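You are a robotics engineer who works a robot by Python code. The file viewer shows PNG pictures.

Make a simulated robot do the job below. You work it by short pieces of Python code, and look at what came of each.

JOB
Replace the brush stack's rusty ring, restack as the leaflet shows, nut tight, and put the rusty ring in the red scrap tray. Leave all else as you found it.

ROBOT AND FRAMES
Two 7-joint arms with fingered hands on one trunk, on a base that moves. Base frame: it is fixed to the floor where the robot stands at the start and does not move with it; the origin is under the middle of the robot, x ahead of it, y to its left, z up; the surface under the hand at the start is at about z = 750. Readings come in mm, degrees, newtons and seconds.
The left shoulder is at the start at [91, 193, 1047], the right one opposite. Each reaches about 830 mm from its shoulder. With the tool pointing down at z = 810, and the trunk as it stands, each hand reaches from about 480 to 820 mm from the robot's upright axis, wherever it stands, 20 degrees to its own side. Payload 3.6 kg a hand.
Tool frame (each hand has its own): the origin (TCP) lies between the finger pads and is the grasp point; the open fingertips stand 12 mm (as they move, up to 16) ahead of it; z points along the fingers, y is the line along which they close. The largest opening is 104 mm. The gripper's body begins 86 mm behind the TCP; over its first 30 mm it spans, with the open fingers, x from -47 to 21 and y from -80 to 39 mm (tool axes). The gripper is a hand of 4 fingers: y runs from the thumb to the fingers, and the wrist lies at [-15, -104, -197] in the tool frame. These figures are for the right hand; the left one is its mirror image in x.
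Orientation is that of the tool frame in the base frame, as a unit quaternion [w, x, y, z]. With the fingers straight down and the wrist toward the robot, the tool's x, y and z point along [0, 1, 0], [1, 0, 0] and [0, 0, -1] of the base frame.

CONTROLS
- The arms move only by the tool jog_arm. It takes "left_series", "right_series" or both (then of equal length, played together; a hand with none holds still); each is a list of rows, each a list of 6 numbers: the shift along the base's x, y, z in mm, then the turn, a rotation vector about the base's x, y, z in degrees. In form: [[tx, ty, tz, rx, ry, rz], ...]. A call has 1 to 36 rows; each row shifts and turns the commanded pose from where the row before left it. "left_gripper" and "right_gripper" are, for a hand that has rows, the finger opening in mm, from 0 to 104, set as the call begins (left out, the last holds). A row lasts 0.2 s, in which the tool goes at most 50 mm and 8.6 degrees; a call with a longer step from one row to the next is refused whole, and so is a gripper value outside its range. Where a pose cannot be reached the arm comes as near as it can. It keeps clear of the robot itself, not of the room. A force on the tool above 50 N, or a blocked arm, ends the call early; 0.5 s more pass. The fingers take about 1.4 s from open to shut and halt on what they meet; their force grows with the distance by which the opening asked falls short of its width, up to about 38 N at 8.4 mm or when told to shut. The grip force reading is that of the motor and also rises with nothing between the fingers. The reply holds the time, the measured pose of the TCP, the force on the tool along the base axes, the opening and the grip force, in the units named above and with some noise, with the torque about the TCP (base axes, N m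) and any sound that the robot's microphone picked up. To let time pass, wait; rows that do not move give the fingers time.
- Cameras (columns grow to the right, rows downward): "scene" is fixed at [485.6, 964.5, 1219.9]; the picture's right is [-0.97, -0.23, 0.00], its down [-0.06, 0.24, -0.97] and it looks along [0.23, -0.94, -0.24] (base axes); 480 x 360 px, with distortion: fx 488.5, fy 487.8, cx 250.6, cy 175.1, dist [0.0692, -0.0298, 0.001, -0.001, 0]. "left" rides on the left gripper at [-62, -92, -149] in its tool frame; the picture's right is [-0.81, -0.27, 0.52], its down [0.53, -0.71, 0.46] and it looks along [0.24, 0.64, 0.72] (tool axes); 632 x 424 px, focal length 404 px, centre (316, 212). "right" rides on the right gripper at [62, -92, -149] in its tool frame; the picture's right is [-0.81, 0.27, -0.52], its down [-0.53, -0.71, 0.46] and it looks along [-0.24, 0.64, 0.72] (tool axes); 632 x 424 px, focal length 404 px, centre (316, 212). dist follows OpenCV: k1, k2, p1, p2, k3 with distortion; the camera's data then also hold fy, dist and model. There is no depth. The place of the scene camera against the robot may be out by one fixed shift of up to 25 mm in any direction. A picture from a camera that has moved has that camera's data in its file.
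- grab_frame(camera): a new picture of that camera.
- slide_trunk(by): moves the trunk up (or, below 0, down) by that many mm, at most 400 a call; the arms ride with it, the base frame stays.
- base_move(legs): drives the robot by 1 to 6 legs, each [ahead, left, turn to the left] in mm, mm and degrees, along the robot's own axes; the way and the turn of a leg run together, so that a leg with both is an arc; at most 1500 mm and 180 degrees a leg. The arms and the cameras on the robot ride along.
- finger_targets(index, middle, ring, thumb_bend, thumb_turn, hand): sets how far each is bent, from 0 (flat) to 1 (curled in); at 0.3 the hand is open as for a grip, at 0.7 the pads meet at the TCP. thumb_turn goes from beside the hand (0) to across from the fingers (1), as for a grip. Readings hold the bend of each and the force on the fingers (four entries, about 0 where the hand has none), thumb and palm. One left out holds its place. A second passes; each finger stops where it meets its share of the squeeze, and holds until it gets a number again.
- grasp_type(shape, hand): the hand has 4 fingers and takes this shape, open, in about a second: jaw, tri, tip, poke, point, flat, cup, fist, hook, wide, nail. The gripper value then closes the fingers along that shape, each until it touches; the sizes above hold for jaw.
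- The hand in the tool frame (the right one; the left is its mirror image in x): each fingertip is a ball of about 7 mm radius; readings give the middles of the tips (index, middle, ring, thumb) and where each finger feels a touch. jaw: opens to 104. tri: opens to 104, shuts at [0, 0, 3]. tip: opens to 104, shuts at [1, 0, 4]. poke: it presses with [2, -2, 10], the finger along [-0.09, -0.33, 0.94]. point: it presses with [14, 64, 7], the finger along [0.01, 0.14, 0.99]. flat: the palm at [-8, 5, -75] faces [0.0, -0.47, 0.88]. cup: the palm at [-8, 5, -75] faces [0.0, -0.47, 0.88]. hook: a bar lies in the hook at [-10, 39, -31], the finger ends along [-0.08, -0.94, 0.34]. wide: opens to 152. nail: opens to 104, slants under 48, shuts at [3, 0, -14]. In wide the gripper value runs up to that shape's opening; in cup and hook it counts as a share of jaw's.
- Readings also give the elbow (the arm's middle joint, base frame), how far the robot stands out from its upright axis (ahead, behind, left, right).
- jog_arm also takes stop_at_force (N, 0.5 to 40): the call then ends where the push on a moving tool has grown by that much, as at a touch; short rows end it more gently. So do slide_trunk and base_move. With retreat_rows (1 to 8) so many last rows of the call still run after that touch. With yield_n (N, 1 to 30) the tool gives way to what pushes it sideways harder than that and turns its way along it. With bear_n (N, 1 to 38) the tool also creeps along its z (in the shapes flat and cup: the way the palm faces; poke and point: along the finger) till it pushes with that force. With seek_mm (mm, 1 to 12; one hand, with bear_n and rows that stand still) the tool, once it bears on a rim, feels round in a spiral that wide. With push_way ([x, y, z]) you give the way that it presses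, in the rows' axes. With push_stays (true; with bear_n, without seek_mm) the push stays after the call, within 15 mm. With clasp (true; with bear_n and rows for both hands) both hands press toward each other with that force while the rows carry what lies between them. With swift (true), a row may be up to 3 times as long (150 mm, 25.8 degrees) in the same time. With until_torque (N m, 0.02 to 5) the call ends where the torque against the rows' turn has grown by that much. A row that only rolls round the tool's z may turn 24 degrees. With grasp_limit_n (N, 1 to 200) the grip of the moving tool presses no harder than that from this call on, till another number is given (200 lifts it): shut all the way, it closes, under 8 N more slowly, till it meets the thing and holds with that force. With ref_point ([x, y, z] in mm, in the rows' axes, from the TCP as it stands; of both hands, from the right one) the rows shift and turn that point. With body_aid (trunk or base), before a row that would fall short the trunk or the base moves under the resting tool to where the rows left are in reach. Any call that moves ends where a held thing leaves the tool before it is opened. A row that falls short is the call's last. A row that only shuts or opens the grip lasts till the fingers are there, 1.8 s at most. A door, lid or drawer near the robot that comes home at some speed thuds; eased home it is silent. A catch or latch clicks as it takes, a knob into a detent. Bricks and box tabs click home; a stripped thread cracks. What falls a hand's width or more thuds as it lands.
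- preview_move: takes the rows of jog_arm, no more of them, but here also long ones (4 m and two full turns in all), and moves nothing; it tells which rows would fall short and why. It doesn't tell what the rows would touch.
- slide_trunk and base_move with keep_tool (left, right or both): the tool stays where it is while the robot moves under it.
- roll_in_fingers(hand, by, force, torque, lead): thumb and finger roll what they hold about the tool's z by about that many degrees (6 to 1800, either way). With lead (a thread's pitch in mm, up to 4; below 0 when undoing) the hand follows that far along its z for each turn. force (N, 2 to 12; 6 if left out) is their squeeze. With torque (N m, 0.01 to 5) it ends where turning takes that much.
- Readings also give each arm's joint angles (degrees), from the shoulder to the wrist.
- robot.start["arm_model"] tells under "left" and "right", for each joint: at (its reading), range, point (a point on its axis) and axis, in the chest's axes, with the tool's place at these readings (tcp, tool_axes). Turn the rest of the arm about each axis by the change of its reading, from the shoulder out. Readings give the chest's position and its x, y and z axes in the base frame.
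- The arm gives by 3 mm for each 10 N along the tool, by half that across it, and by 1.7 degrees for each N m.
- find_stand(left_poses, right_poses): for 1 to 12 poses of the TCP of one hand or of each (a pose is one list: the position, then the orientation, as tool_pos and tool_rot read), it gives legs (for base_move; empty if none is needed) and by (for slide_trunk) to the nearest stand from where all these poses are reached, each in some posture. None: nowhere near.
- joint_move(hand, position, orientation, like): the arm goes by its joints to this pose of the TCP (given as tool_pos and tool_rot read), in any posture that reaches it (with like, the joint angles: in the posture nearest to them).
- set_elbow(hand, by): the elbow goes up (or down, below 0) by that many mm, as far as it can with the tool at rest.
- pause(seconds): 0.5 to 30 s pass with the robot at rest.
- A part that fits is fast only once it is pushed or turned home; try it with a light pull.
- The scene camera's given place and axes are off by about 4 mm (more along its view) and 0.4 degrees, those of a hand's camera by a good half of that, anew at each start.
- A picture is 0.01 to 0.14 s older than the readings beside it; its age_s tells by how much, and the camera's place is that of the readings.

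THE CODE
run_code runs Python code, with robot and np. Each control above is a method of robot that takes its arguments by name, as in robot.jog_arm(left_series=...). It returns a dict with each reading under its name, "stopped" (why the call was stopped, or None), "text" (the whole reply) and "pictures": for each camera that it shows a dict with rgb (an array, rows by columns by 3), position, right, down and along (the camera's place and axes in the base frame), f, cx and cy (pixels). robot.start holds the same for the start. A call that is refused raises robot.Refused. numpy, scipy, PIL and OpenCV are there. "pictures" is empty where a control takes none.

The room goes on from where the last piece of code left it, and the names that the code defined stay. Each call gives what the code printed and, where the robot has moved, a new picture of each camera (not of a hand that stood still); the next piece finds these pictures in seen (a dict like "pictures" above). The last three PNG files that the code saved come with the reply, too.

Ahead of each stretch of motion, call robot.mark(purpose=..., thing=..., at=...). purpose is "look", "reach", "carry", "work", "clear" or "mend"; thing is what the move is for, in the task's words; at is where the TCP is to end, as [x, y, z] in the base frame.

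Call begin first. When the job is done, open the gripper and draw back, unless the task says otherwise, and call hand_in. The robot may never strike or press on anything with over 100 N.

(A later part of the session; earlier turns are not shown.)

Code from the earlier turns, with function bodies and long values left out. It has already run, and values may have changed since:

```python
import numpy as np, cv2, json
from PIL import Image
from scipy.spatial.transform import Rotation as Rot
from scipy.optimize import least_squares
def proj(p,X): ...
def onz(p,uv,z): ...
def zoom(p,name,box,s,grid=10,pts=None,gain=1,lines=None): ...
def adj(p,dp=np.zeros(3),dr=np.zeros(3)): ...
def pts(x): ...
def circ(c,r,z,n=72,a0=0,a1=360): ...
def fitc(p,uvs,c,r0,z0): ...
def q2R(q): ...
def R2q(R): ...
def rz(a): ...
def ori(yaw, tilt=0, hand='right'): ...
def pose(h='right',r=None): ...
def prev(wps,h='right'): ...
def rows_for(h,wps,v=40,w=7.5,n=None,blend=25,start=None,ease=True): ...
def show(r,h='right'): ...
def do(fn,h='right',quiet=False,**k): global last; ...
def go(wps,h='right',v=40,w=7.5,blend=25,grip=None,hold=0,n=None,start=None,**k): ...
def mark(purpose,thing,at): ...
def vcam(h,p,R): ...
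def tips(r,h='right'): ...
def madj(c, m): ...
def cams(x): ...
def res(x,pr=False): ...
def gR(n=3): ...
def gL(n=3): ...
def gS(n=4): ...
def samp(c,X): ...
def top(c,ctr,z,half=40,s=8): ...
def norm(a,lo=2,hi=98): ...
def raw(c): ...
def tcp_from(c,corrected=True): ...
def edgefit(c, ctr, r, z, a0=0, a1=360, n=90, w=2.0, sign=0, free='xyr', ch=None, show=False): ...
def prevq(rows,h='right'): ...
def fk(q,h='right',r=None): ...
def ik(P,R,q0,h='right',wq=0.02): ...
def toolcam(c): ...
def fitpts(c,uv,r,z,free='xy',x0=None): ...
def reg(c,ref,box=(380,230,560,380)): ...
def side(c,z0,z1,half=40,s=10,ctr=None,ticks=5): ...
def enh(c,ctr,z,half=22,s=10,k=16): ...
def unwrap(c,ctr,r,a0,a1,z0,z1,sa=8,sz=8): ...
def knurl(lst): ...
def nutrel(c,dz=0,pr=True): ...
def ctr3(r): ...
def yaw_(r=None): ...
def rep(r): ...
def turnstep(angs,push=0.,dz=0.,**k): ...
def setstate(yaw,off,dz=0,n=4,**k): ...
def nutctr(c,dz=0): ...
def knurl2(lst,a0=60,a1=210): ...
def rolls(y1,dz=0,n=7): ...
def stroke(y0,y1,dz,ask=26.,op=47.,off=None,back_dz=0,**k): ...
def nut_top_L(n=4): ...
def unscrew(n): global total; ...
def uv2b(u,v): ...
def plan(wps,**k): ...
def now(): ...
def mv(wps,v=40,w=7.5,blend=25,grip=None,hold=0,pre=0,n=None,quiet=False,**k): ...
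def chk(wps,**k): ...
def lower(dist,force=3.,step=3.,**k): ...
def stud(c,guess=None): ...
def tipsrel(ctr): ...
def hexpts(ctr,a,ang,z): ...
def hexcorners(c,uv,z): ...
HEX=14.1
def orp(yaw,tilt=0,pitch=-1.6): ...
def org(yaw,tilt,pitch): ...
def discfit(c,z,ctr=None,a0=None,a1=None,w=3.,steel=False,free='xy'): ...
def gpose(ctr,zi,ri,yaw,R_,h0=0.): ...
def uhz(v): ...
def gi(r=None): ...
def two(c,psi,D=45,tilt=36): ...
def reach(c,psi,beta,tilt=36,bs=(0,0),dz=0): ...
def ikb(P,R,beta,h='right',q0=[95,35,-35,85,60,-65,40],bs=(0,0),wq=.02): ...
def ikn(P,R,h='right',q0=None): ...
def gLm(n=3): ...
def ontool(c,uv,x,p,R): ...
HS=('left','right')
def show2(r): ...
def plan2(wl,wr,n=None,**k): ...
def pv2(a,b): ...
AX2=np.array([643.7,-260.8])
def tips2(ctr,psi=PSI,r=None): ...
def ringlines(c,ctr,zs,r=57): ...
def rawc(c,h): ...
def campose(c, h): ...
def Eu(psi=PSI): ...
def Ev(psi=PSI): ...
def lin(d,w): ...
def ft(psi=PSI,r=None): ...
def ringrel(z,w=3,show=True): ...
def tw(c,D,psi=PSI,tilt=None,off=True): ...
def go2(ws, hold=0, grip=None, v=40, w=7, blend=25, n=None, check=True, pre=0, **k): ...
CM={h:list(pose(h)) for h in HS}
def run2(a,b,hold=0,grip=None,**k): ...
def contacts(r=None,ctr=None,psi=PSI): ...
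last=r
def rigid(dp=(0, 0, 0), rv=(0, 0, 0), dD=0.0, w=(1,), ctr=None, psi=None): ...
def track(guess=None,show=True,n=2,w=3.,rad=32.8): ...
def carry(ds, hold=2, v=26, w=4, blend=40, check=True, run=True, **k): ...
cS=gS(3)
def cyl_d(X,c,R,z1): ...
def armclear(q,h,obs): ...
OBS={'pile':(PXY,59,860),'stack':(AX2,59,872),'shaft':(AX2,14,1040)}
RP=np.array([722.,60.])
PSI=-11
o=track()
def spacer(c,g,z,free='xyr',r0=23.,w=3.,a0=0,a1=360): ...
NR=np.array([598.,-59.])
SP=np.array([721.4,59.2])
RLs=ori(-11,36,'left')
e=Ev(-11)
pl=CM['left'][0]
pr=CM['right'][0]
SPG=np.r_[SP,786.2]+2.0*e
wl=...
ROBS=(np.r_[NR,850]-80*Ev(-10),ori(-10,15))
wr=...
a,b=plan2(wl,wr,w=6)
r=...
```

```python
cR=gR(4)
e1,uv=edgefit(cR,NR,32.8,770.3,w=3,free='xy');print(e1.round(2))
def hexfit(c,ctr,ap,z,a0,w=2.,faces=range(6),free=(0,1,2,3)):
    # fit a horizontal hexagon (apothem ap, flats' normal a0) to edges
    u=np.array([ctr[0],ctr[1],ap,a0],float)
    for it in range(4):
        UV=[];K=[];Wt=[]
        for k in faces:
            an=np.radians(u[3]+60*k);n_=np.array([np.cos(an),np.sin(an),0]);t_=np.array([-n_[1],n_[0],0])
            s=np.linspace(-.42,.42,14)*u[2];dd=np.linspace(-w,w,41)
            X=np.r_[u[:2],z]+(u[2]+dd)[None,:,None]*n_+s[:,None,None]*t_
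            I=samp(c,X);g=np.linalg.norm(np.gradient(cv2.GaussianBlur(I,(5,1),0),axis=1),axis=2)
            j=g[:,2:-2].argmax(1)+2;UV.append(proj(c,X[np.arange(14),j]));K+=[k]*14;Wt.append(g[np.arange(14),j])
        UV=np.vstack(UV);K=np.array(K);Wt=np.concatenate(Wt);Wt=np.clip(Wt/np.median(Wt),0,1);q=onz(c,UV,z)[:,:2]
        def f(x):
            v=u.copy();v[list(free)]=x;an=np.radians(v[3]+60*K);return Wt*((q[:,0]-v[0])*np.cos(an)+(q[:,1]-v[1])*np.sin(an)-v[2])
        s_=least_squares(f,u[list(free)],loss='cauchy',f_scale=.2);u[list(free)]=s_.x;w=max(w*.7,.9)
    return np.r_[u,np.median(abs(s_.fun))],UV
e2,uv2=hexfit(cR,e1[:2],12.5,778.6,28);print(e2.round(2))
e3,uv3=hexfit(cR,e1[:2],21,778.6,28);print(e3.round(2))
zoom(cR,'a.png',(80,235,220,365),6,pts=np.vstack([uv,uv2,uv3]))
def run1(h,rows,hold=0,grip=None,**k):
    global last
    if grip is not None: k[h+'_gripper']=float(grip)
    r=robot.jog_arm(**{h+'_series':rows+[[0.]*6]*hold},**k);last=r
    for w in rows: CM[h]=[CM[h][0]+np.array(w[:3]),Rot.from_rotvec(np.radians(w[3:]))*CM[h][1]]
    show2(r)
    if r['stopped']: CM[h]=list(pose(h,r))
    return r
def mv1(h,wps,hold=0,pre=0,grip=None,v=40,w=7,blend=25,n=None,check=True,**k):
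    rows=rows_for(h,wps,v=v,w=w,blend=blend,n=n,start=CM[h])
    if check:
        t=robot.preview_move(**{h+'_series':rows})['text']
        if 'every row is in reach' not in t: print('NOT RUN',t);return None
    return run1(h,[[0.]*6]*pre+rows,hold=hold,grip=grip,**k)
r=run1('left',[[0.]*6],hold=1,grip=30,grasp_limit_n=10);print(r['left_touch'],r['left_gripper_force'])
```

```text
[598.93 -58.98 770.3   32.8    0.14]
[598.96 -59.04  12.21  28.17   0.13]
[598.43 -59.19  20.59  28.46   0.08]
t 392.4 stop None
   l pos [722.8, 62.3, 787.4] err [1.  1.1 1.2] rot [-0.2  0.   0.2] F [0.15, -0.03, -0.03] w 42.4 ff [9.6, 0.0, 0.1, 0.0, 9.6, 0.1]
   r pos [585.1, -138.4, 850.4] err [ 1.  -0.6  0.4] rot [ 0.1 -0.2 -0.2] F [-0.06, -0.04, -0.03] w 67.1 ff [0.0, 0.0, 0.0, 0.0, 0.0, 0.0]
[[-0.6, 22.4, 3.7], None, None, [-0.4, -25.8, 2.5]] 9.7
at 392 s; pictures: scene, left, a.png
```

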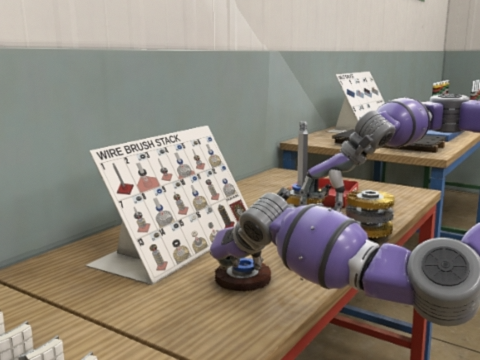

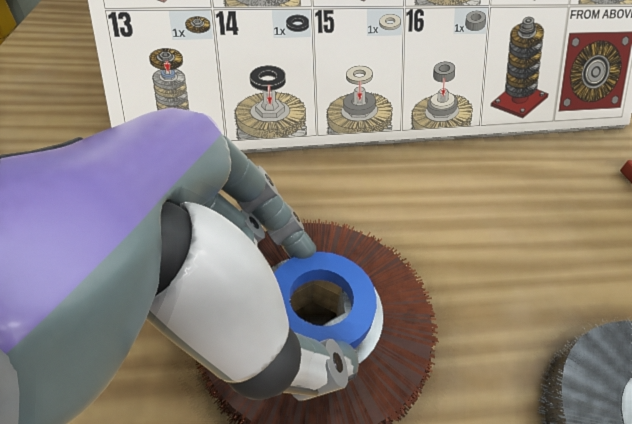

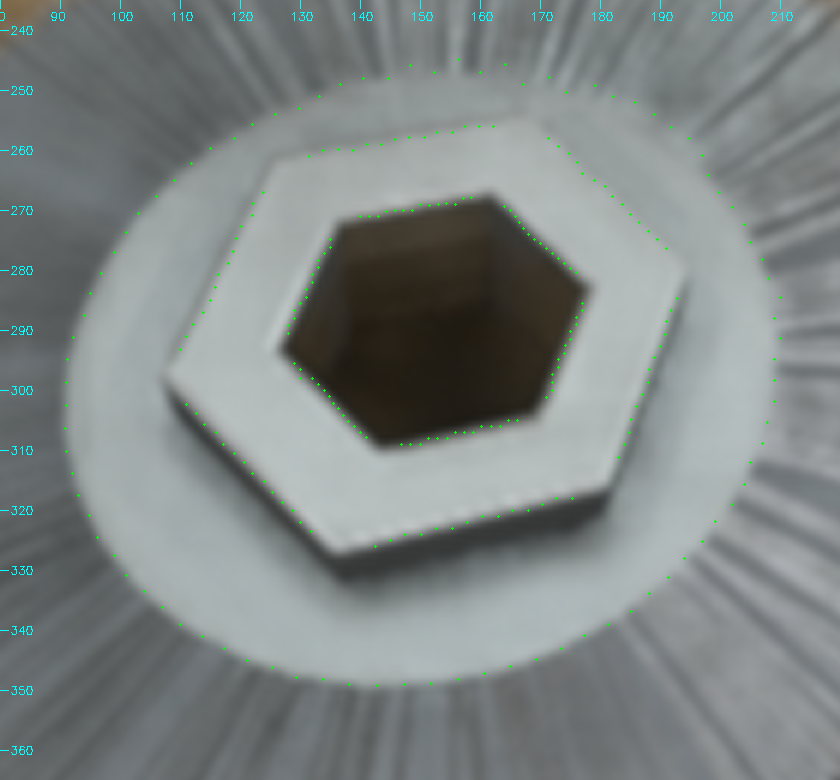

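```python
NR=np.array([598.8,-59.1]);NHEX=28.3
c=gLm(3);p,R=campose(c,'left');e_,uv=spacer(c,[720,59.5],788.5,free='xy',r0=24.6,a0=-100,a1=40);print(e_.round(2),rz(11).apply(e_[:3]-p).round(1))
d=np.r_[NR+[0,1.2]-e_[:2],0];p0=CM['left'][0]
mark('carry','blue spacer',p0+d)
r=mv1('left',[(p0+[0,0,26],RLs,14,12),(p0+d+[0,0,26],RLs,34,14),(p0+d+[0,0,6.5],RLs,10)],hold=1)
def cmp_sp(zs):
    out=[]
    for h in HS:
        c=gLm(3) if h=='left' else gR(3)
        e1,uv1=edgefit(c,NR+([0,1.2] if h=='left' else 0),14.3,zs,w=3,free='xyr');
        e2,uv2=spacer(c,e1[:2],zs,free='xy',r0=24.6,a0=-100,a1=40)
        e3,uv3=edgefit(c,e1[:2],32.8,770.3,w=3,free='xy',a0=190 if h=='left' else 60,a1=330 if h=='left' else 300)
        print(h,e1.round(2),e2.round(2),e3.round(2));q=proj(c,e1[:3])[0]
        zoom(c,h[0]+'.png',(int(q[0]-90),int(q[1]-70),int(q[0]+90),int(q[1]+100)),4,pts=np.vstack([uv1,uv2,uv3]));out.append((e1,e2,e3))
    return out
oo=cmp_sp(795)
```

```text
[717.5   60.4  788.5   24.6    0.16] [-3.9 -2.1  2.6]
t 395.1 stop None
   l pos [603.5, -56.6, 793.3] err [0.4 0.5 0.6] rot [-0.1 -0.  -0.1] F [0.2, 0.3, 0.4] w 42.6 ff [10.3, 0.0, 0.1, 0.0, 10.3, 0.0]
   r pos [585.1, -138.4, 850.4] err [ 1.  -0.6  0.4] rot [ 0.1 -0.2 -0.2] F [-1.1, 0.4, -0.6] w 67.1 ff [0.0, 0.1, 0.1, 0.0, 0.1, 0.0]
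left [599.05 -57.17 795.    14.19   0.05] [598.74 -57.03 795.    24.6    0.18] [598.39 -56.34 770.3   32.8    0.14]
right [599.6  -59.14 795.    14.2    0.09] [599.32 -59.15 795.    24.6    0.17] [598.95 -58.84 770.3   32.8    0.17]
at 395 s; pictures: scene, left, l.png, r.png
```

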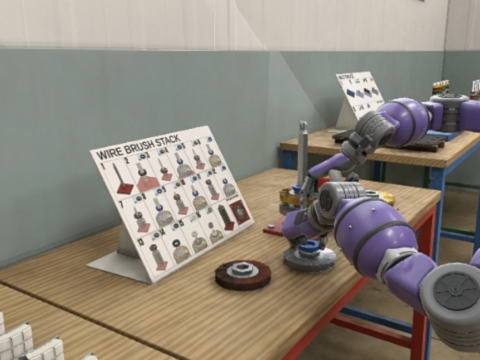

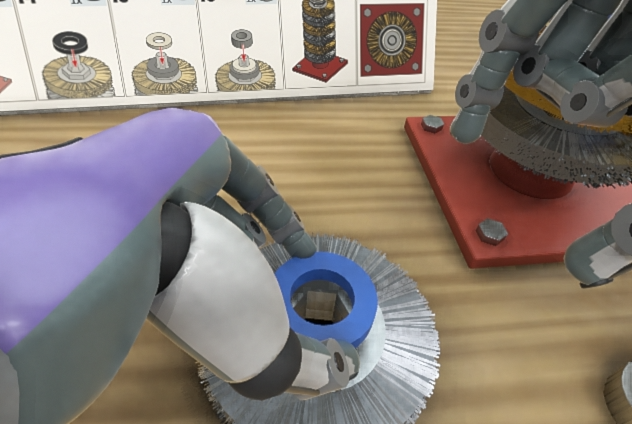

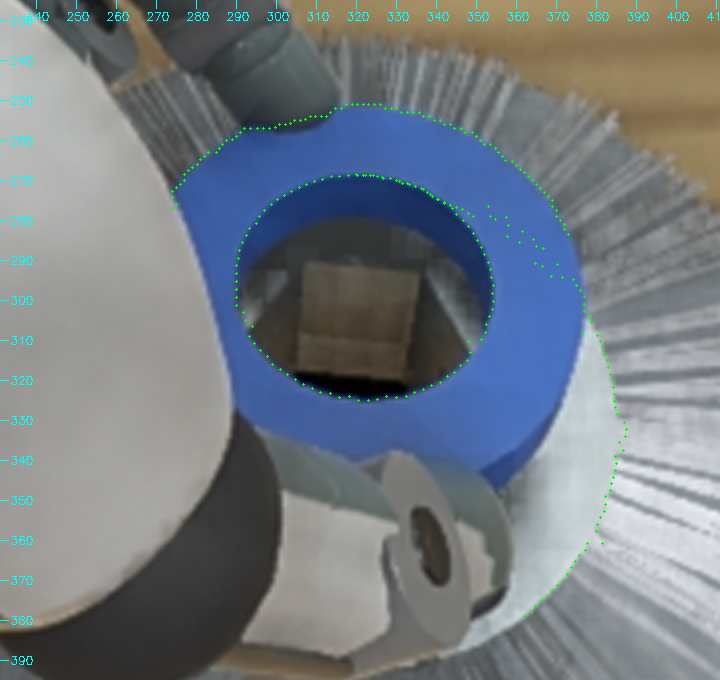

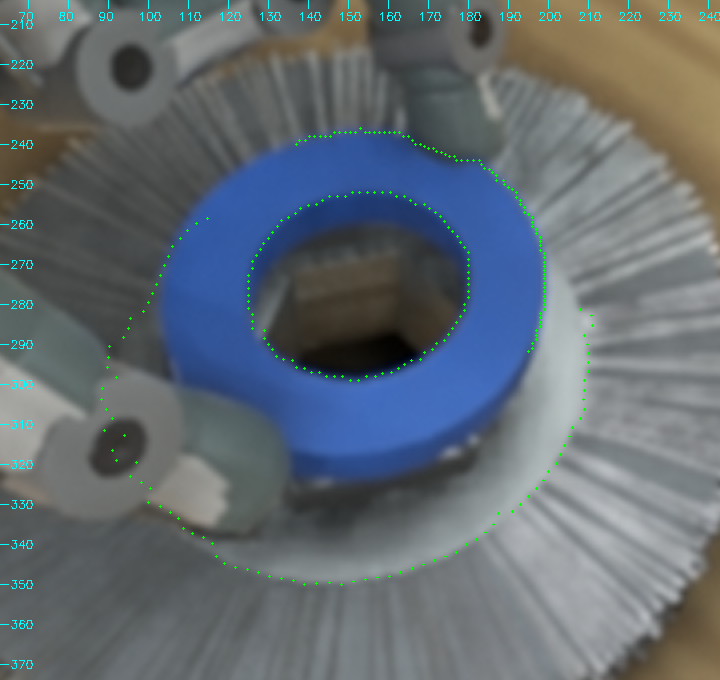

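```python
r=mv1('left',[(CM['left'][0]+[-.5,.3,-7.2],RLs,3)],hold=1,check=False)
for psi in (-2,-9,-16.7):
  for tr in (24,18,13):
    (Pl,Rl_),(Pr,Rr_)=two(np.r_[NR,763],psi,47,tr);q,e=ikn(Pr,Rr_,'right');cl=armclear(q,'right',OBS);print(psi,tr,round(e,1),cl[0]['pile'],cl[0]['stack']['palm'],cl[1])
for psi in (-16,-24,-31):
    (Pl,Rl_),_=two(np.r_[AX2,1062],psi,47,33);_,(Pr,Rr_)=two(np.r_[AX2,1062],psi,47,16)
    print(psi,[(q.round().tolist(),round(e,1)) for q,e in (ikn(Pl,Rl_,'left',[121,8,-41,62,59,-79,50]),ikn(Pr,Rr_,'right',[116,31,-34,74,66,-85,45]))])
```

```text
t 396.4 stop None
   l pos [603.3, -55.0, 786.9] err [0.7 1.8 1.4] rot [-0.2 -0.1 -0.1] F [0.6, -0.1, 0.6] w 42.7 ff [10.2, 0.1, 0.0, 0.0, 10.3, 0.0]
   r pos [585.1, -138.4, 850.5] err [ 1.  -0.6  0.5] rot [ 0.1 -0.2 -0.2] F [-0.3, -0.5, 0.5] w 67.1 ff [0.0, 0.0, 0.0, 0.0, 0.0, 0.0]
-2 24 0.0 {'fore': 32, 'wrist': 6, 'neck': 16, 'palm': 22, 'cam': 91} 11 [ 287. -396.  992.]
-2 18 0.0 {'fore': 43, 'wrist': 20, 'neck': 30, 'palm': 32, 'cam': 105} 19 [ 297. -386. 1001.]
-2 13 0.0 {'fore': 49, 'wrist': 32, 'neck': 42, 'palm': 42, 'cam': 117} 26 [ 305. -376. 1009.]
-9 24 0.0 {'fore': 32, 'wrist': 8, 'neck': 17, 'palm': 20, 'cam': 100} 12 [ 286. -397.  987.]
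-9 18 0.0 {'fore': 41, 'wrist': 23, 'neck': 32, 'palm': 33, 'cam': 115} 19 [ 297. -385.  998.]
-9 13 0.0 {'fore': 48, 'wrist': 36, 'neck': 44, 'palm': 44, 'cam': 126} 26 [ 306. -373. 1007.]
-16.7 24 0.0 {'fore': 32, 'wrist': 14, 'neck': 22, 'palm': 27, 'cam': 111} 20 [ 287. -393.  982.]
-16.7 18 0.0 {'fore': 41, 'wrist': 30, 'neck': 36, 'palm': 39, 'cam': 126} 25 [ 300. -380.  995.]
-16.7 13 0.0 {'fore': 49, 'wrist': 43, 'neck': 48, 'palm': 51, 'cam': 138} 30 [ 309. -367. 1005.]
-16 [([122.0, 8.0, -43.0, 64.0, 57.0, -81.0, 52.0], np.float64(0.0)), ([125.0, 26.0, -44.0, 69.0, 59.0, -93.0, 37.0], np.float64(0.0))]
-24 [([124.0, 6.0, -41.0, 54.0, 62.0, -79.0, 39.0], np.float64(0.0)), ([125.0, 27.0, -45.0, 74.0, 55.0, -96.0, 48.0], np.float64(0.0))]
-31 [([127.0, 2.0, -38.0, 42.0, 66.0, -79.0, 26.0], np.float64(0.0)), ([124.0, 27.0, -46.0, 77.0, 51.0, -99.0, 56.0], np.float64(0.0))]
at 396 s; pictures: scene, left
```

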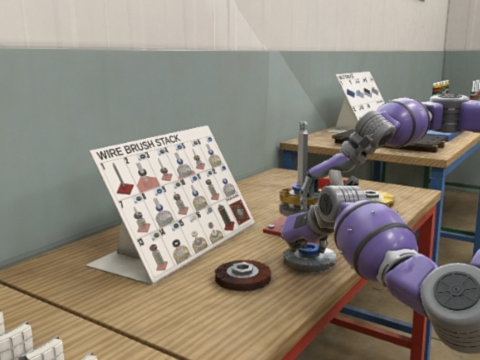

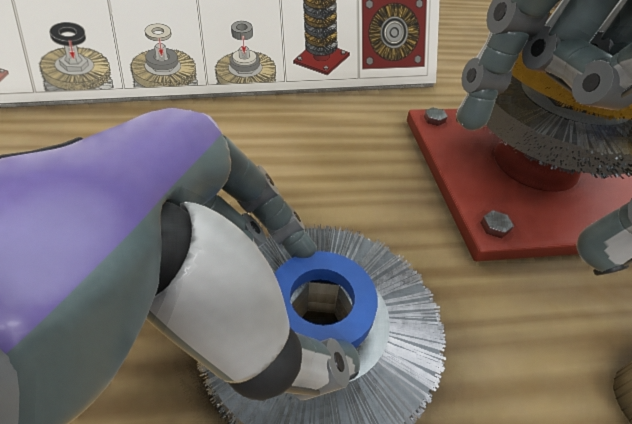

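```python
PSI=-16.7;e=Ev(PSI);RLn=ori(PSI,33,'left');RRn=ori(PSI,16)
cl=np.array([597.8,-58.0]);cr=np.array([597.9,-58.4]);pl=CM['left'][0]
wl=[(pl+[0,0,2]+6*Ev(-11),RLs,6,3),(np.r_[cl,792]+52*e,RLn,20,12),(np.r_[cl,775]+64*e,RLn,14,5),(np.r_[cl,764.7]+62*e,RLn,7)]
wr=[(np.r_[cr,800]-66*e,RRn,14,10),(np.r_[cr,775]-62*e,RRn,10,5),(np.r_[cr,764.7]-61*e,RRn,6)]
a,b=plan2(wl,wr,w=5);z=[[0.]*6]*2
mark('reach','new steel ring',wr[-1][0])
if pv2(a,b):
    r=run2(z+a,z+b,hold=1,left_gripper=62.,right_gripper=56.);tips2(NR,PSI)
    print(r['right_elbow'],armclear(r['right_joint angles'],'right',OBS)[0])
    def sptrack(g,show=True,n=3,w=3.):
        out={}
        for h in HS:
            c=gLm(n) if h=='left' else gR(n);p,R=campose(c,h);g_=np.array(g,float) if g is not None else p+R.apply(SREL[h])
            e1,uv=edgefit(c,g_[:2],24.6,g_[2],w=w,free='xy');e1,uv=edgefit(c,e1[:2],24.6,g_[2],w=1.5,free='xyz')
            if e1[4]<.2: SREL[h]=R.inv().apply(e1[:3]-p)
            out[h]=(e1,p,c,uv)
            if show: print('   sp',h[0],e1.round(2),'rel',rz(-PSI).apply(e1[:3]-p).round(1))
        return out
    SREL={};o=sptrack(np.r_[NR,788.6])
    for h in HS:
        c=o[h][2];e3,uv3=edgefit(c,o[h][0][:2],32.8,770.3,w=2.5,free='xy',a0=40 if h=='left' else 90,a1=260 if h=='left' else 300);print(h,e3.round(2))
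        q=proj(c,o[h][0][:3])[0];zoom(c,h[0]+'.png',(int(q[0]-90),int(q[1]-70),int(q[0]+90),int(q[1]+100)),4,pts=np.vstack([o[h][3],uv3]))
```

```text
11 ['every row is in reach']
t 400.5 stop None
   l pos [615.8, 1.8, 767.2] err [0.2 0.4 2.5] rot [0.2 0.2 0.1] F [0.1, 0.8, 0.2] w 61.2 ff [0.1, 0.0, 0.0, 0.0, 0.1, 0.0]
   r pos [580.4, -116.0, 764.3] err [ 0.   0.8 -0.4] rot [-0.1 -0.1  0. ] F [0.6, -0.2, 0.2] w 55.5 ff [0.0, 0.0, 0.0, 0.0, 0.0, 0.1]
   l idx [ 36.3  61.8 763.7] r 71.7 th [-40.5  61.  764. ] r 73.2 tool [[0.6, 37.5, 3.6], [0.0, -39.3, 4.0]]
   r idx [ 34.5 -58.7 760.7] r 68.1 th [-36.6 -58.2 761.6] r 68.7 tool [[0.0, 35.8, 3.8], [0.8, -35.3, 3.0]]
[297.2, -381.3, 1001.4] {'pile': {'fore': 47, 'wrist': 28, 'neck': 32, 'palm': 34, 'cam': 122}, 'stack': {'fore': 128, 'wrist': 86, 'neck': 67, 'palm': 20, 'cam': 163}, 'shaft': {'fore': 154, 'wrist': 126, 'neck': 112, 'palm': 65, 'cam': 200}}
   sp l [598.82 -56.72 787.09  24.6    0.06] rel [  1.8 -61.5  21.8]
   sp r [598.16 -58.68 788.27  24.6    0.13] rel [ 0.3 60.3 22.6]
left [598.84 -56.83 770.3   32.8    0.11]
right [598.73 -58.86 770.3   32.8    0.06]
at 401 s; pictures: scene, right, left, l.png, r.png
```

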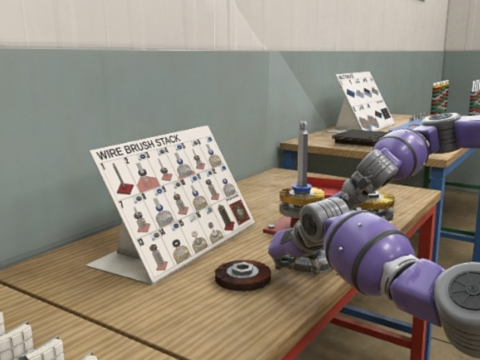

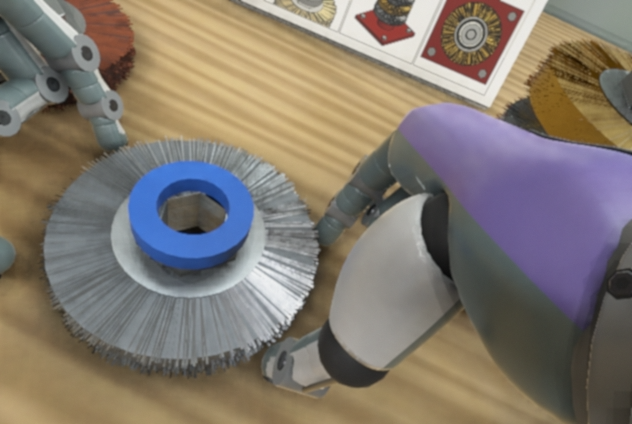

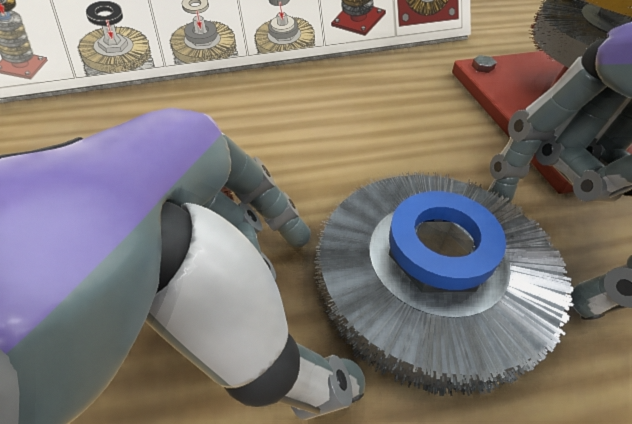

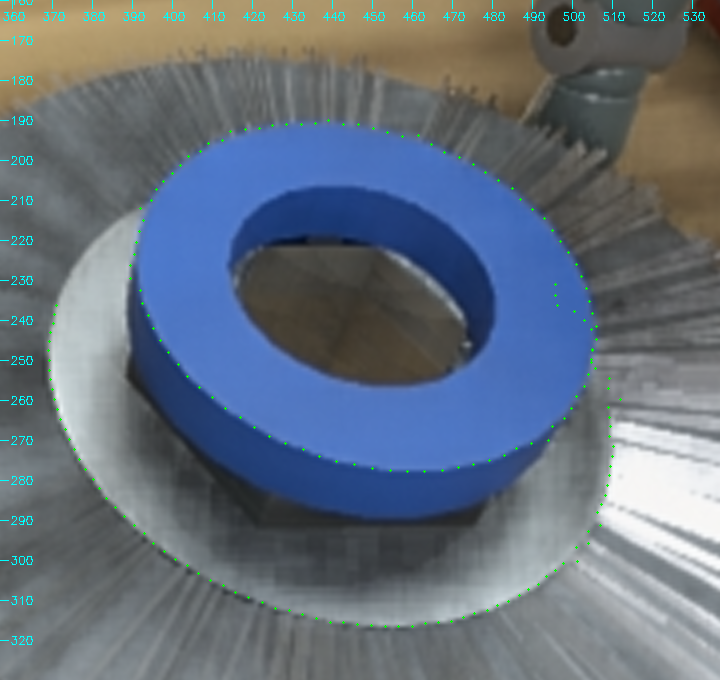

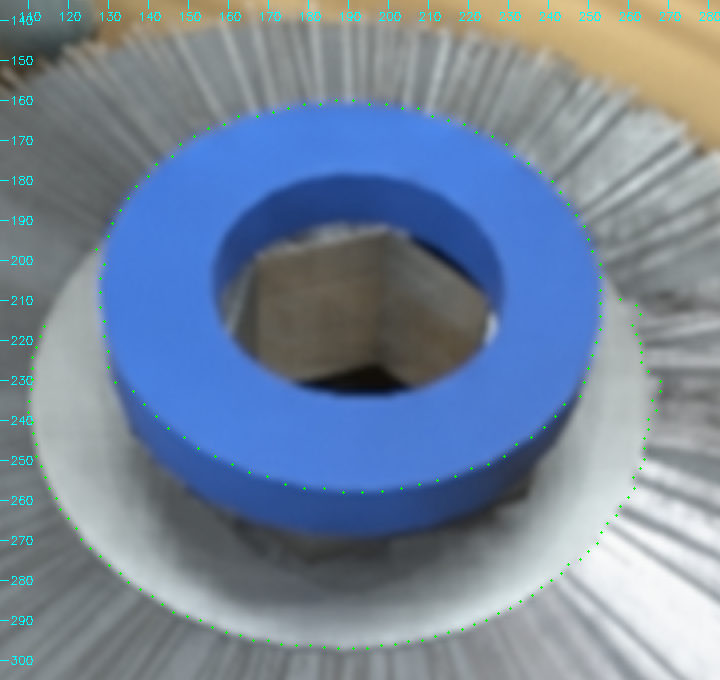

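```python
W8=(2,2.5,1.8,1.4,1.2,1.1,1,.7)
r=run2(lin(1.8*Eu(PSI)-21*e+[0,0,-.5],W8),lin(.2*Eu(PSI)+20.5*e,W8),hold=2,grip=45,grasp_limit_n=10);ft(PSI);tips2(NR,PSI);contacts(ctr=NR,psi=PSI)
Fl,Fr=[rz(-PSI).apply(r[h+'_force'])[1] for h in HS]
o=sptrack(np.r_[NR,788])
if r['stopped'] is None and min(Fl,-Fr)>13:
    mark('carry','new steel ring',CM['right'][0]+[0,0,22])
    a,b=rigid((0,0,22),w=(.5,1,1.2,1.2,.7));r=run2(a,b,hold=2);ft(PSI);tips2(NR,PSI);contacts(ctr=NR,psi=PSI);o=sptrack(None)
    for h in HS: print(h,r[h+'_bend'],r[h+'_gripper_force'])
```

```text
t 403.0 stop None
   l pos [616.9, -8.2, 766.2] err [ 5.6 11.   2. ] rot [0.9 0.1 1. ] F [5.71, 21.65, 2.48] w 49.0 ff [14.8, 0.1, 0.1, 0.0, 8.2, 0.1]
   r pos [586.5, -107.6, 764.7] err [  0.  -10.4   0. ] rot [-0.8  0.2 -1.1] F [-5.84, -19.56, 2.06] w 44.8 ff [13.2, 0.1, 0.0, 0.1, 7.4, 0.0]
   l F uvz [-0.8 22.4  2.5] T [0.1  0.1  0.27] defl [ 2.2 12.2  2. ] touch [[-0.8, 30.2, 8.0], None, None, [0.5, -30.4, 5.3]]
   r F uvz [  0.  -20.4   2.1] T [-0.07  0.03 -0.21] defl [ 3.  -9.9  0. ] touch [[1.8, 28.7, 5.2], None, None, [-2.4, -27.1, 4.3]]
   l idx [ 33.9  54.2 761.2] r 63.9 th [-31.2  55.9 760.5] r 64.0 tool [[2.3, 31.2, 4.2], [5.3, -33.8, 3.7]]
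   r idx [ 33.1 -51.5 760.3] r 61.2 th [-27.8 -56.  760.7] r 62.5 tool [[-2.0, 31.0, 4.1], [-7.4, -29.8, 2.1]]
    l 0 az 40 r 59.5 z 759.7;    l 3 az 102 r 58.0 z 761.7;    r 0 az -74 r 56.6 z 760.2;    r 3 az -133 r 56.5 z 759.9;
   net F [-0.7  2.   4.5] net T [0.06 0.12 0.12]
   sp l [598.94 -55.36 788.77  24.6    0.08] rel [ -3.1 -49.6  21.7]
   sp r [597.97 -56.6  787.51  24.6    0.11] rel [-3.3 51.2 23.2]
t 404.9 stop None
   l pos [616.3, -9.5, 784.6] err [ 5.   9.7 -1.6] rot [0.9 0.1 1. ] F [6.32, 18.83, -2.04] w 48.9 ff [14.2, 0.0, 0.0, 0.0, 6.4, 0.0]
   r pos [586.7, -106.8, 784.3] err [ 0.2 -9.6 -2.4] rot [-0.8  0.2 -1. ] F [-5.68, -18.6, -2.54] w 46.9 ff [13.3, 0.0, 0.0, 0.0, 7.3, 0.0]
   l F uvz [ 0.6 19.9 -2. ] T [ 0.09 -0.01  0.26] defl [ 2.  10.8 -1.6] touch [[-1.6, 30.4, 6.0], None, None, [0.0, -31.5, 5.1]]
   r F uvz [ -0.1 -19.4  -2.5] T [-0.08 -0.04 -0.25] defl [ 3.  -9.1 -2.4] touch [[2.1, 30.0, 4.8], None, None, [-2.8, -28.1, 3.6]]
   l idx [ 35.3  52.8 779.9] r 63.5 th [-32.   55.6 779.7] r 64.1 tool [[2.1, 32.8, 4.0], [5.8, -34.4, 2.4]]
   r idx [ 33.9 -50.9 779.8] r 61.2 th [-29.2 -55.2 780.2] r 62.4 tool [[-2.3, 31.8, 4.0], [-7.4, -31.2, 2.2]]
    l 0 az 39 r 58.7 z 780.2;    l 3 az 104 r 57.1 z 780.5;    r 0 az -72 r 56.5 z 780.2;    r 3 az -134 r 56.7 z 780.1;
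   net F [ 0.5  0.4 -4.6] net T [ 0.02 -0.03 -0.02]
   sp l [597.9  -54.3  807.08  24.6    0.1 ] rel [ -3.8 -48.8  22. ]
   sp r [598.23 -56.34 806.81  24.6    0.12] rel [-4.8 50.6 22.3]
left [0.5, 0.97, 0.98, 0.5, 1.0] 5.1
right [0.51, 0.95, 0.97, 0.52, 1.0] 7.5
at 405 s; pictures: scene, right, left
```

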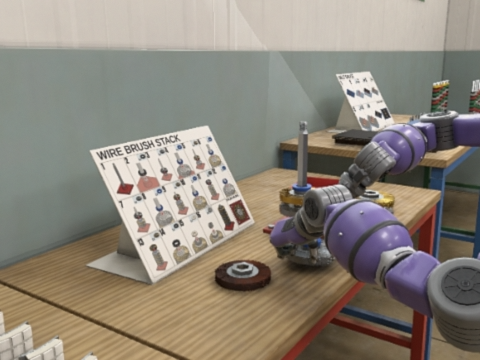

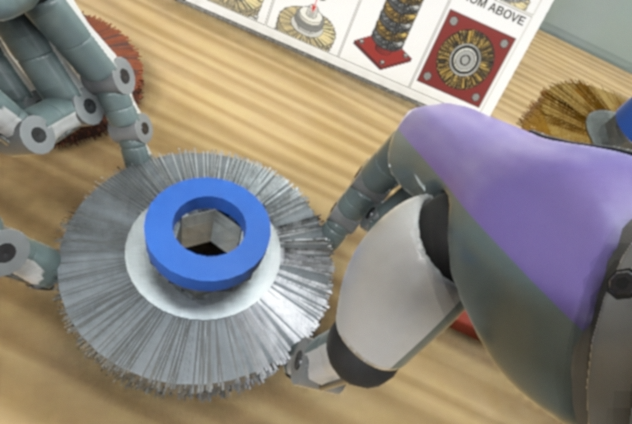

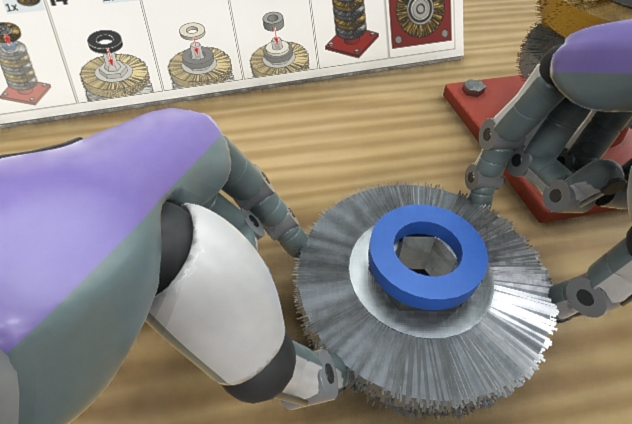

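```python
d=np.array([644.5,-259.6])-[598.1,-55.3];yw=HEX-NHEX;print(yw)
mark('carry','new steel ring',CM['right'][0]+[d[0],d[1],284])
r=carry([((d[0]*.05,d[1]*.05,150),yw*.4),((d[0]*.2,d[1]*.2,288),yw*.75,32,45),((d[0],d[1],288),yw,28)],v=34,hold=2)
if r:
    PSI+=yw;ft(PSI);tips2(AX2,PSI);contacts(psi=PSI);o=sptrack(None)
    for h in HS:
        c=o[h][2];Image.fromarray(np.clip(c['rgb'],0,255).astype(np.uint8)).resize((1264,848),Image.LANCZOS).save(h[0]+'.png')
```

```text
-14.200000000000001
17 ['every row is in reach']
t 409.2 stop None
   l pos [672.9, -218.9, 1073.0] err [ 6.   8.9 -1.2] rot [0.9 0.1 1.2] F [9.49, 15.78, -2.08] w 49.4 ff [12.6, 0.0, 0.0, 0.0, 7.0, 0.1]
   r pos [620.3, -305.4, 1071.8] err [-3.4 -8.1 -2.9] rot [-0.3  0.4 -0.9] F [-9.37, -15.88, -1.72] w 44.8 ff [12.3, 0.0, 0.0, 0.1, 7.2, 0.0]
   l F uvz [ 0.  18.4 -2.1] T [0.13 0.02 0.2 ] defl [ 0.6 10.7 -1.2] touch [[-1.3, 29.8, 5.7], None, None, [1.4, -31.8, 4.8]]
   r F uvz [  0.1 -18.4  -1.7] T [-0.07 -0.03 -0.18] defl [ 1.3 -8.7 -2.9] touch [[1.8, 29.6, 5.1], None, None, [-3.2, -27.0, 3.7]]
   l idx [  36.3   51.3 1068.2] r 62.8 th [ -29.2   53.5 1067.4] r 61.0 tool [[2.1, 32.8, 4.0], [5.9, -32.6, 3.2]]
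   r idx [  34.6  -51.9 1067.2] r 62.4 th [ -26.3  -57.8 1068.7] r 63.5 tool [[-2.3, 31.8, 4.0], [-8.5, -29.0, 1.0]]
    l 0 az 24 r 58.0 z 1068.6;    l 3 az 89 r 56.5 z 1068.5;    r 0 az -87 r 57.6 z 1067.3;    r 3 az -146 r 57.3 z 1067.5;
   net F [ 0.2 -0.  -3.8] net T [ 0.04 -0.    0.04]
   sp l [ 643.48 -254.87 1094.34   24.6     0.11] rel [ -3.9 -48.1  22.2]
   sp r [ 643.47 -257.97 1093.61   24.6     0.11] rel [-4.5 51.1 20.6]
at 409 s; pictures: scene, right, left, l.png, r.png
```

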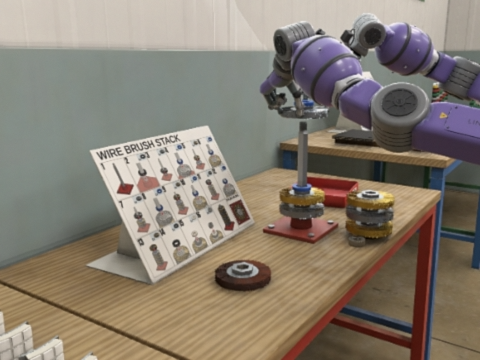

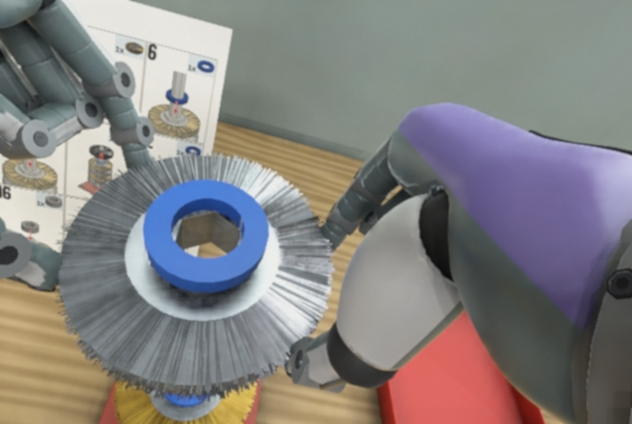

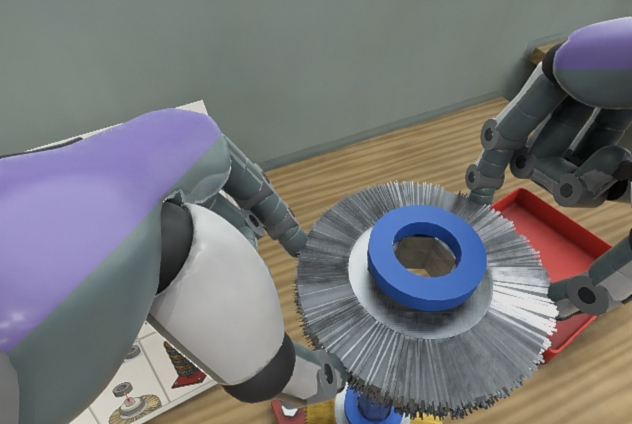

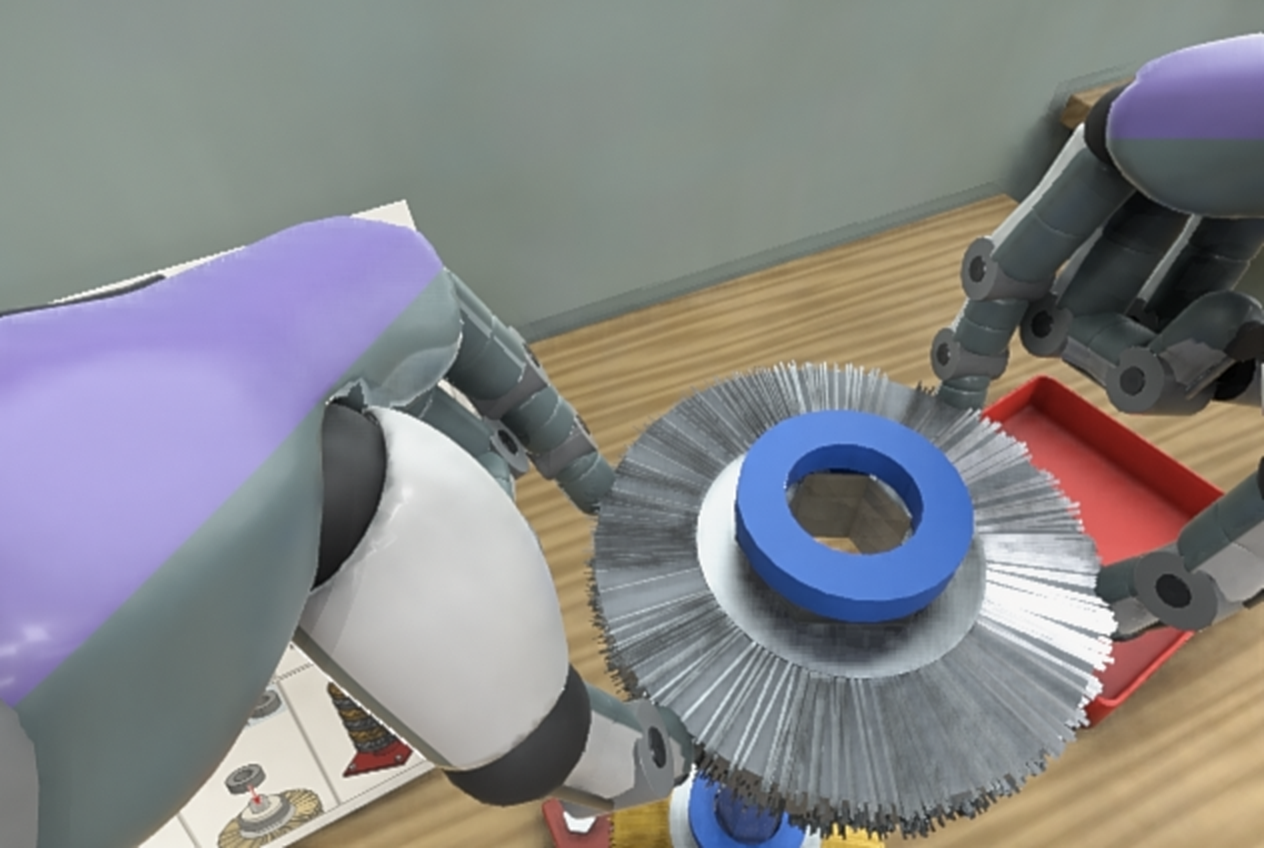

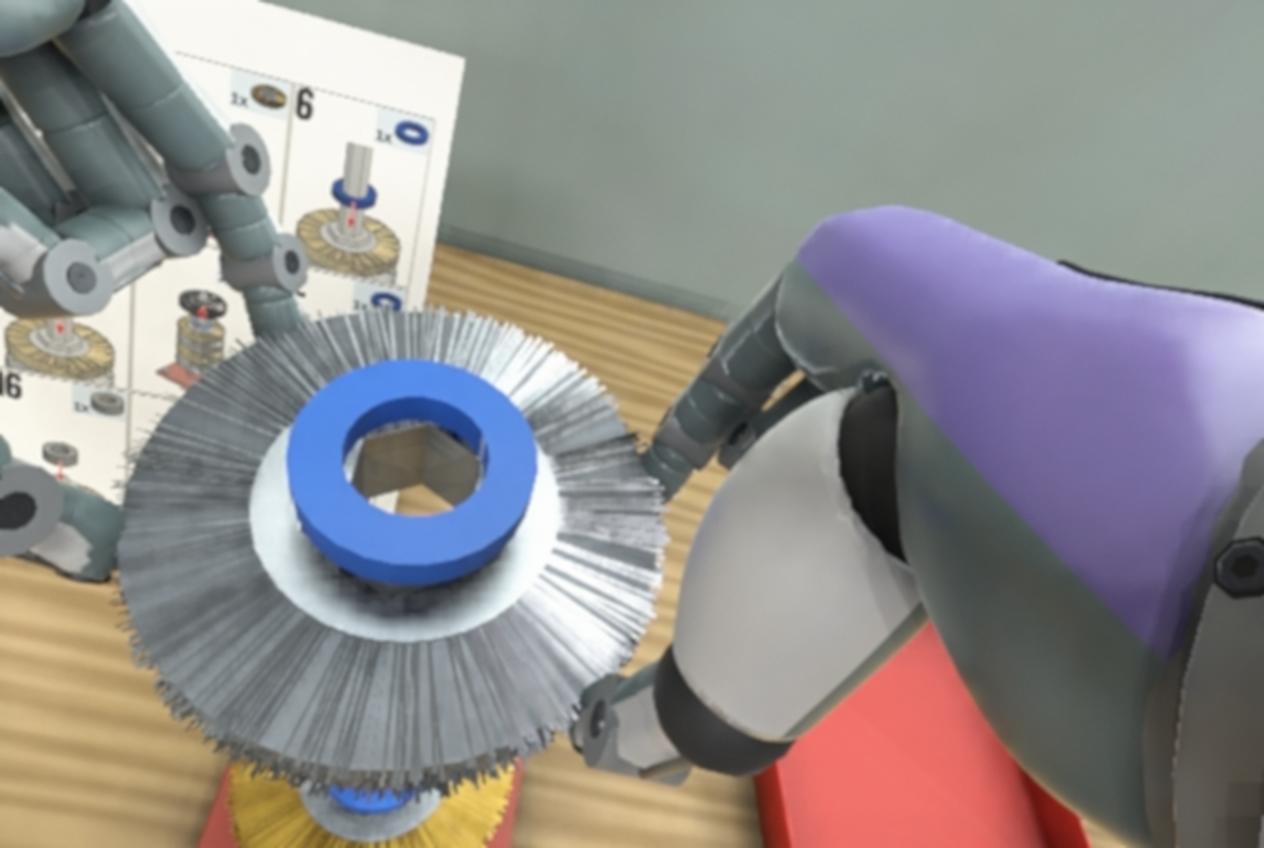

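```python
ims=[]
for h in HS:
    c=o[h][2];zs=o[h][0][2]
    e3,uv3=edgefit(c,o[h][0][:2],32.8,zs-18.3,w=2.5,free='xy',a0=40 if h=='left' else 80,a1=250 if h=='left' else 270);print(h,'disc',e3.round(2))
    e4,uv4=edgefit(c,AX2,24.6,872,w=4,free='xy',a0=50 if h=='left' else 120,a1=230 if h=='left' else 230,ch=[1,0,-1.],sign=1);print(h,'S2',e4.round(2))
    e5,uv5=edgefit(c,AX2,32.8,853.7,w=4,free='xy',a0=40 if h=='left' else 100,a1=110 if h=='left' else 250,ch=[1,0,-1.],sign=1);print(h,'R2',e5.round(2))
    q=proj(c,np.r_[AX2,872])[0];ims.append(zoom(c,'t.png',(int(q[0]-60),354,int(q[0]+60),424),7,pts=np.vstack([uv4,uv5])))
Image.fromarray(np.vstack(ims)).save('a.png')
cS=gS(8);zoom(cS,'b.png',(265,85,345,150),12,lines=[proj(cS,np.array([[*AX2,950],[*AX2,1110]]))])
```

```text
left disc [ 643.87 -255.94 1076.04   32.8     0.11]
code18:20: RuntimeWarning: divide by zero encountered in divide
  k=gm[:,2:-2].argmax(1)+2;uv=proj(c,X[np.arange(n),k]);wt=np.clip(gm[np.arange(n),k]/np.median(gm.max(1)),0,1)
code18:20: RuntimeWarning: invalid value encountered in divide
  k=gm[:,2:-2].argmax(1)+2;uv=proj(c,X[np.arange(n),k]);wt=np.clip(gm[np.arange(n),k]/np.median(gm.max(1)),0,1)
Traceback (most recent call last):
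  File "code132", line 5, in <module>
    e4,uv4=edgefit(c,AX2,24.6,872,w=4,free='xy',a0=50 if h=='left' else 120,a1=230 if h=='left' else 230,ch=[1,0,-1.],sign=1);print(h,'S2',e4.round(2))
           ~~~~~~~^^^^^^^^^^^^^^^^^^^^^^^^^^^^^^^^^^^^^^^^^^^^^^^^^^^^^^^^^^^^^^^^^^^^^^^^^^^^^^^^^^^^^^^^^^^^^^^^^^^^^^^^^^^
  File "code18", line 23, in edgefit
    s=least_squares(f,[v[k_] for k_ in free],loss='cauchy',f_scale=.25);v.update(zip(free,s.x));w=max(w*.7,1.)
ValueError: Residuals are not finite in the initial point.
at 409 s; pictures: none, as the robot has not moved
```

```python
ims=[]
for h,ax_ in (('left',[644.6,-258.5]),('right',[644.5,-260.5])):
    c=o[h][2];zs=o[h][0][2]
    e3,uv3=edgefit(c,o[h][0][:2],32.8,zs-18.3,w=2.5,free='xy',a0=40 if h=='left' else 80,a1=250 if h=='left' else 270);print(h,'disc',e3.round(2))
    q=proj(c,np.r_[AX2,872])[0];ims.append(zoom(c,'t.png',(int(q[0]-60),364,int(q[0]+60),424),8,lines=ringlines(c,ax_,[872],24.6)+ringlines(c,ax_,[853.7],32.8)))
Image.fromarray(np.vstack(ims)).save('a.png')
cS=gS(8);zoom(cS,'b.png',(265,85,345,150),12,lines=[proj(cS,np.array([[*AX2,950],[*AX2,1110]]))])
```

```text
left disc [ 643.87 -255.94 1076.04   32.8     0.11]
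right disc [ 643.97 -258.34 1075.31   32.8     0.1 ]
at 409 s; pictures: t.png, a.png, b.png
```

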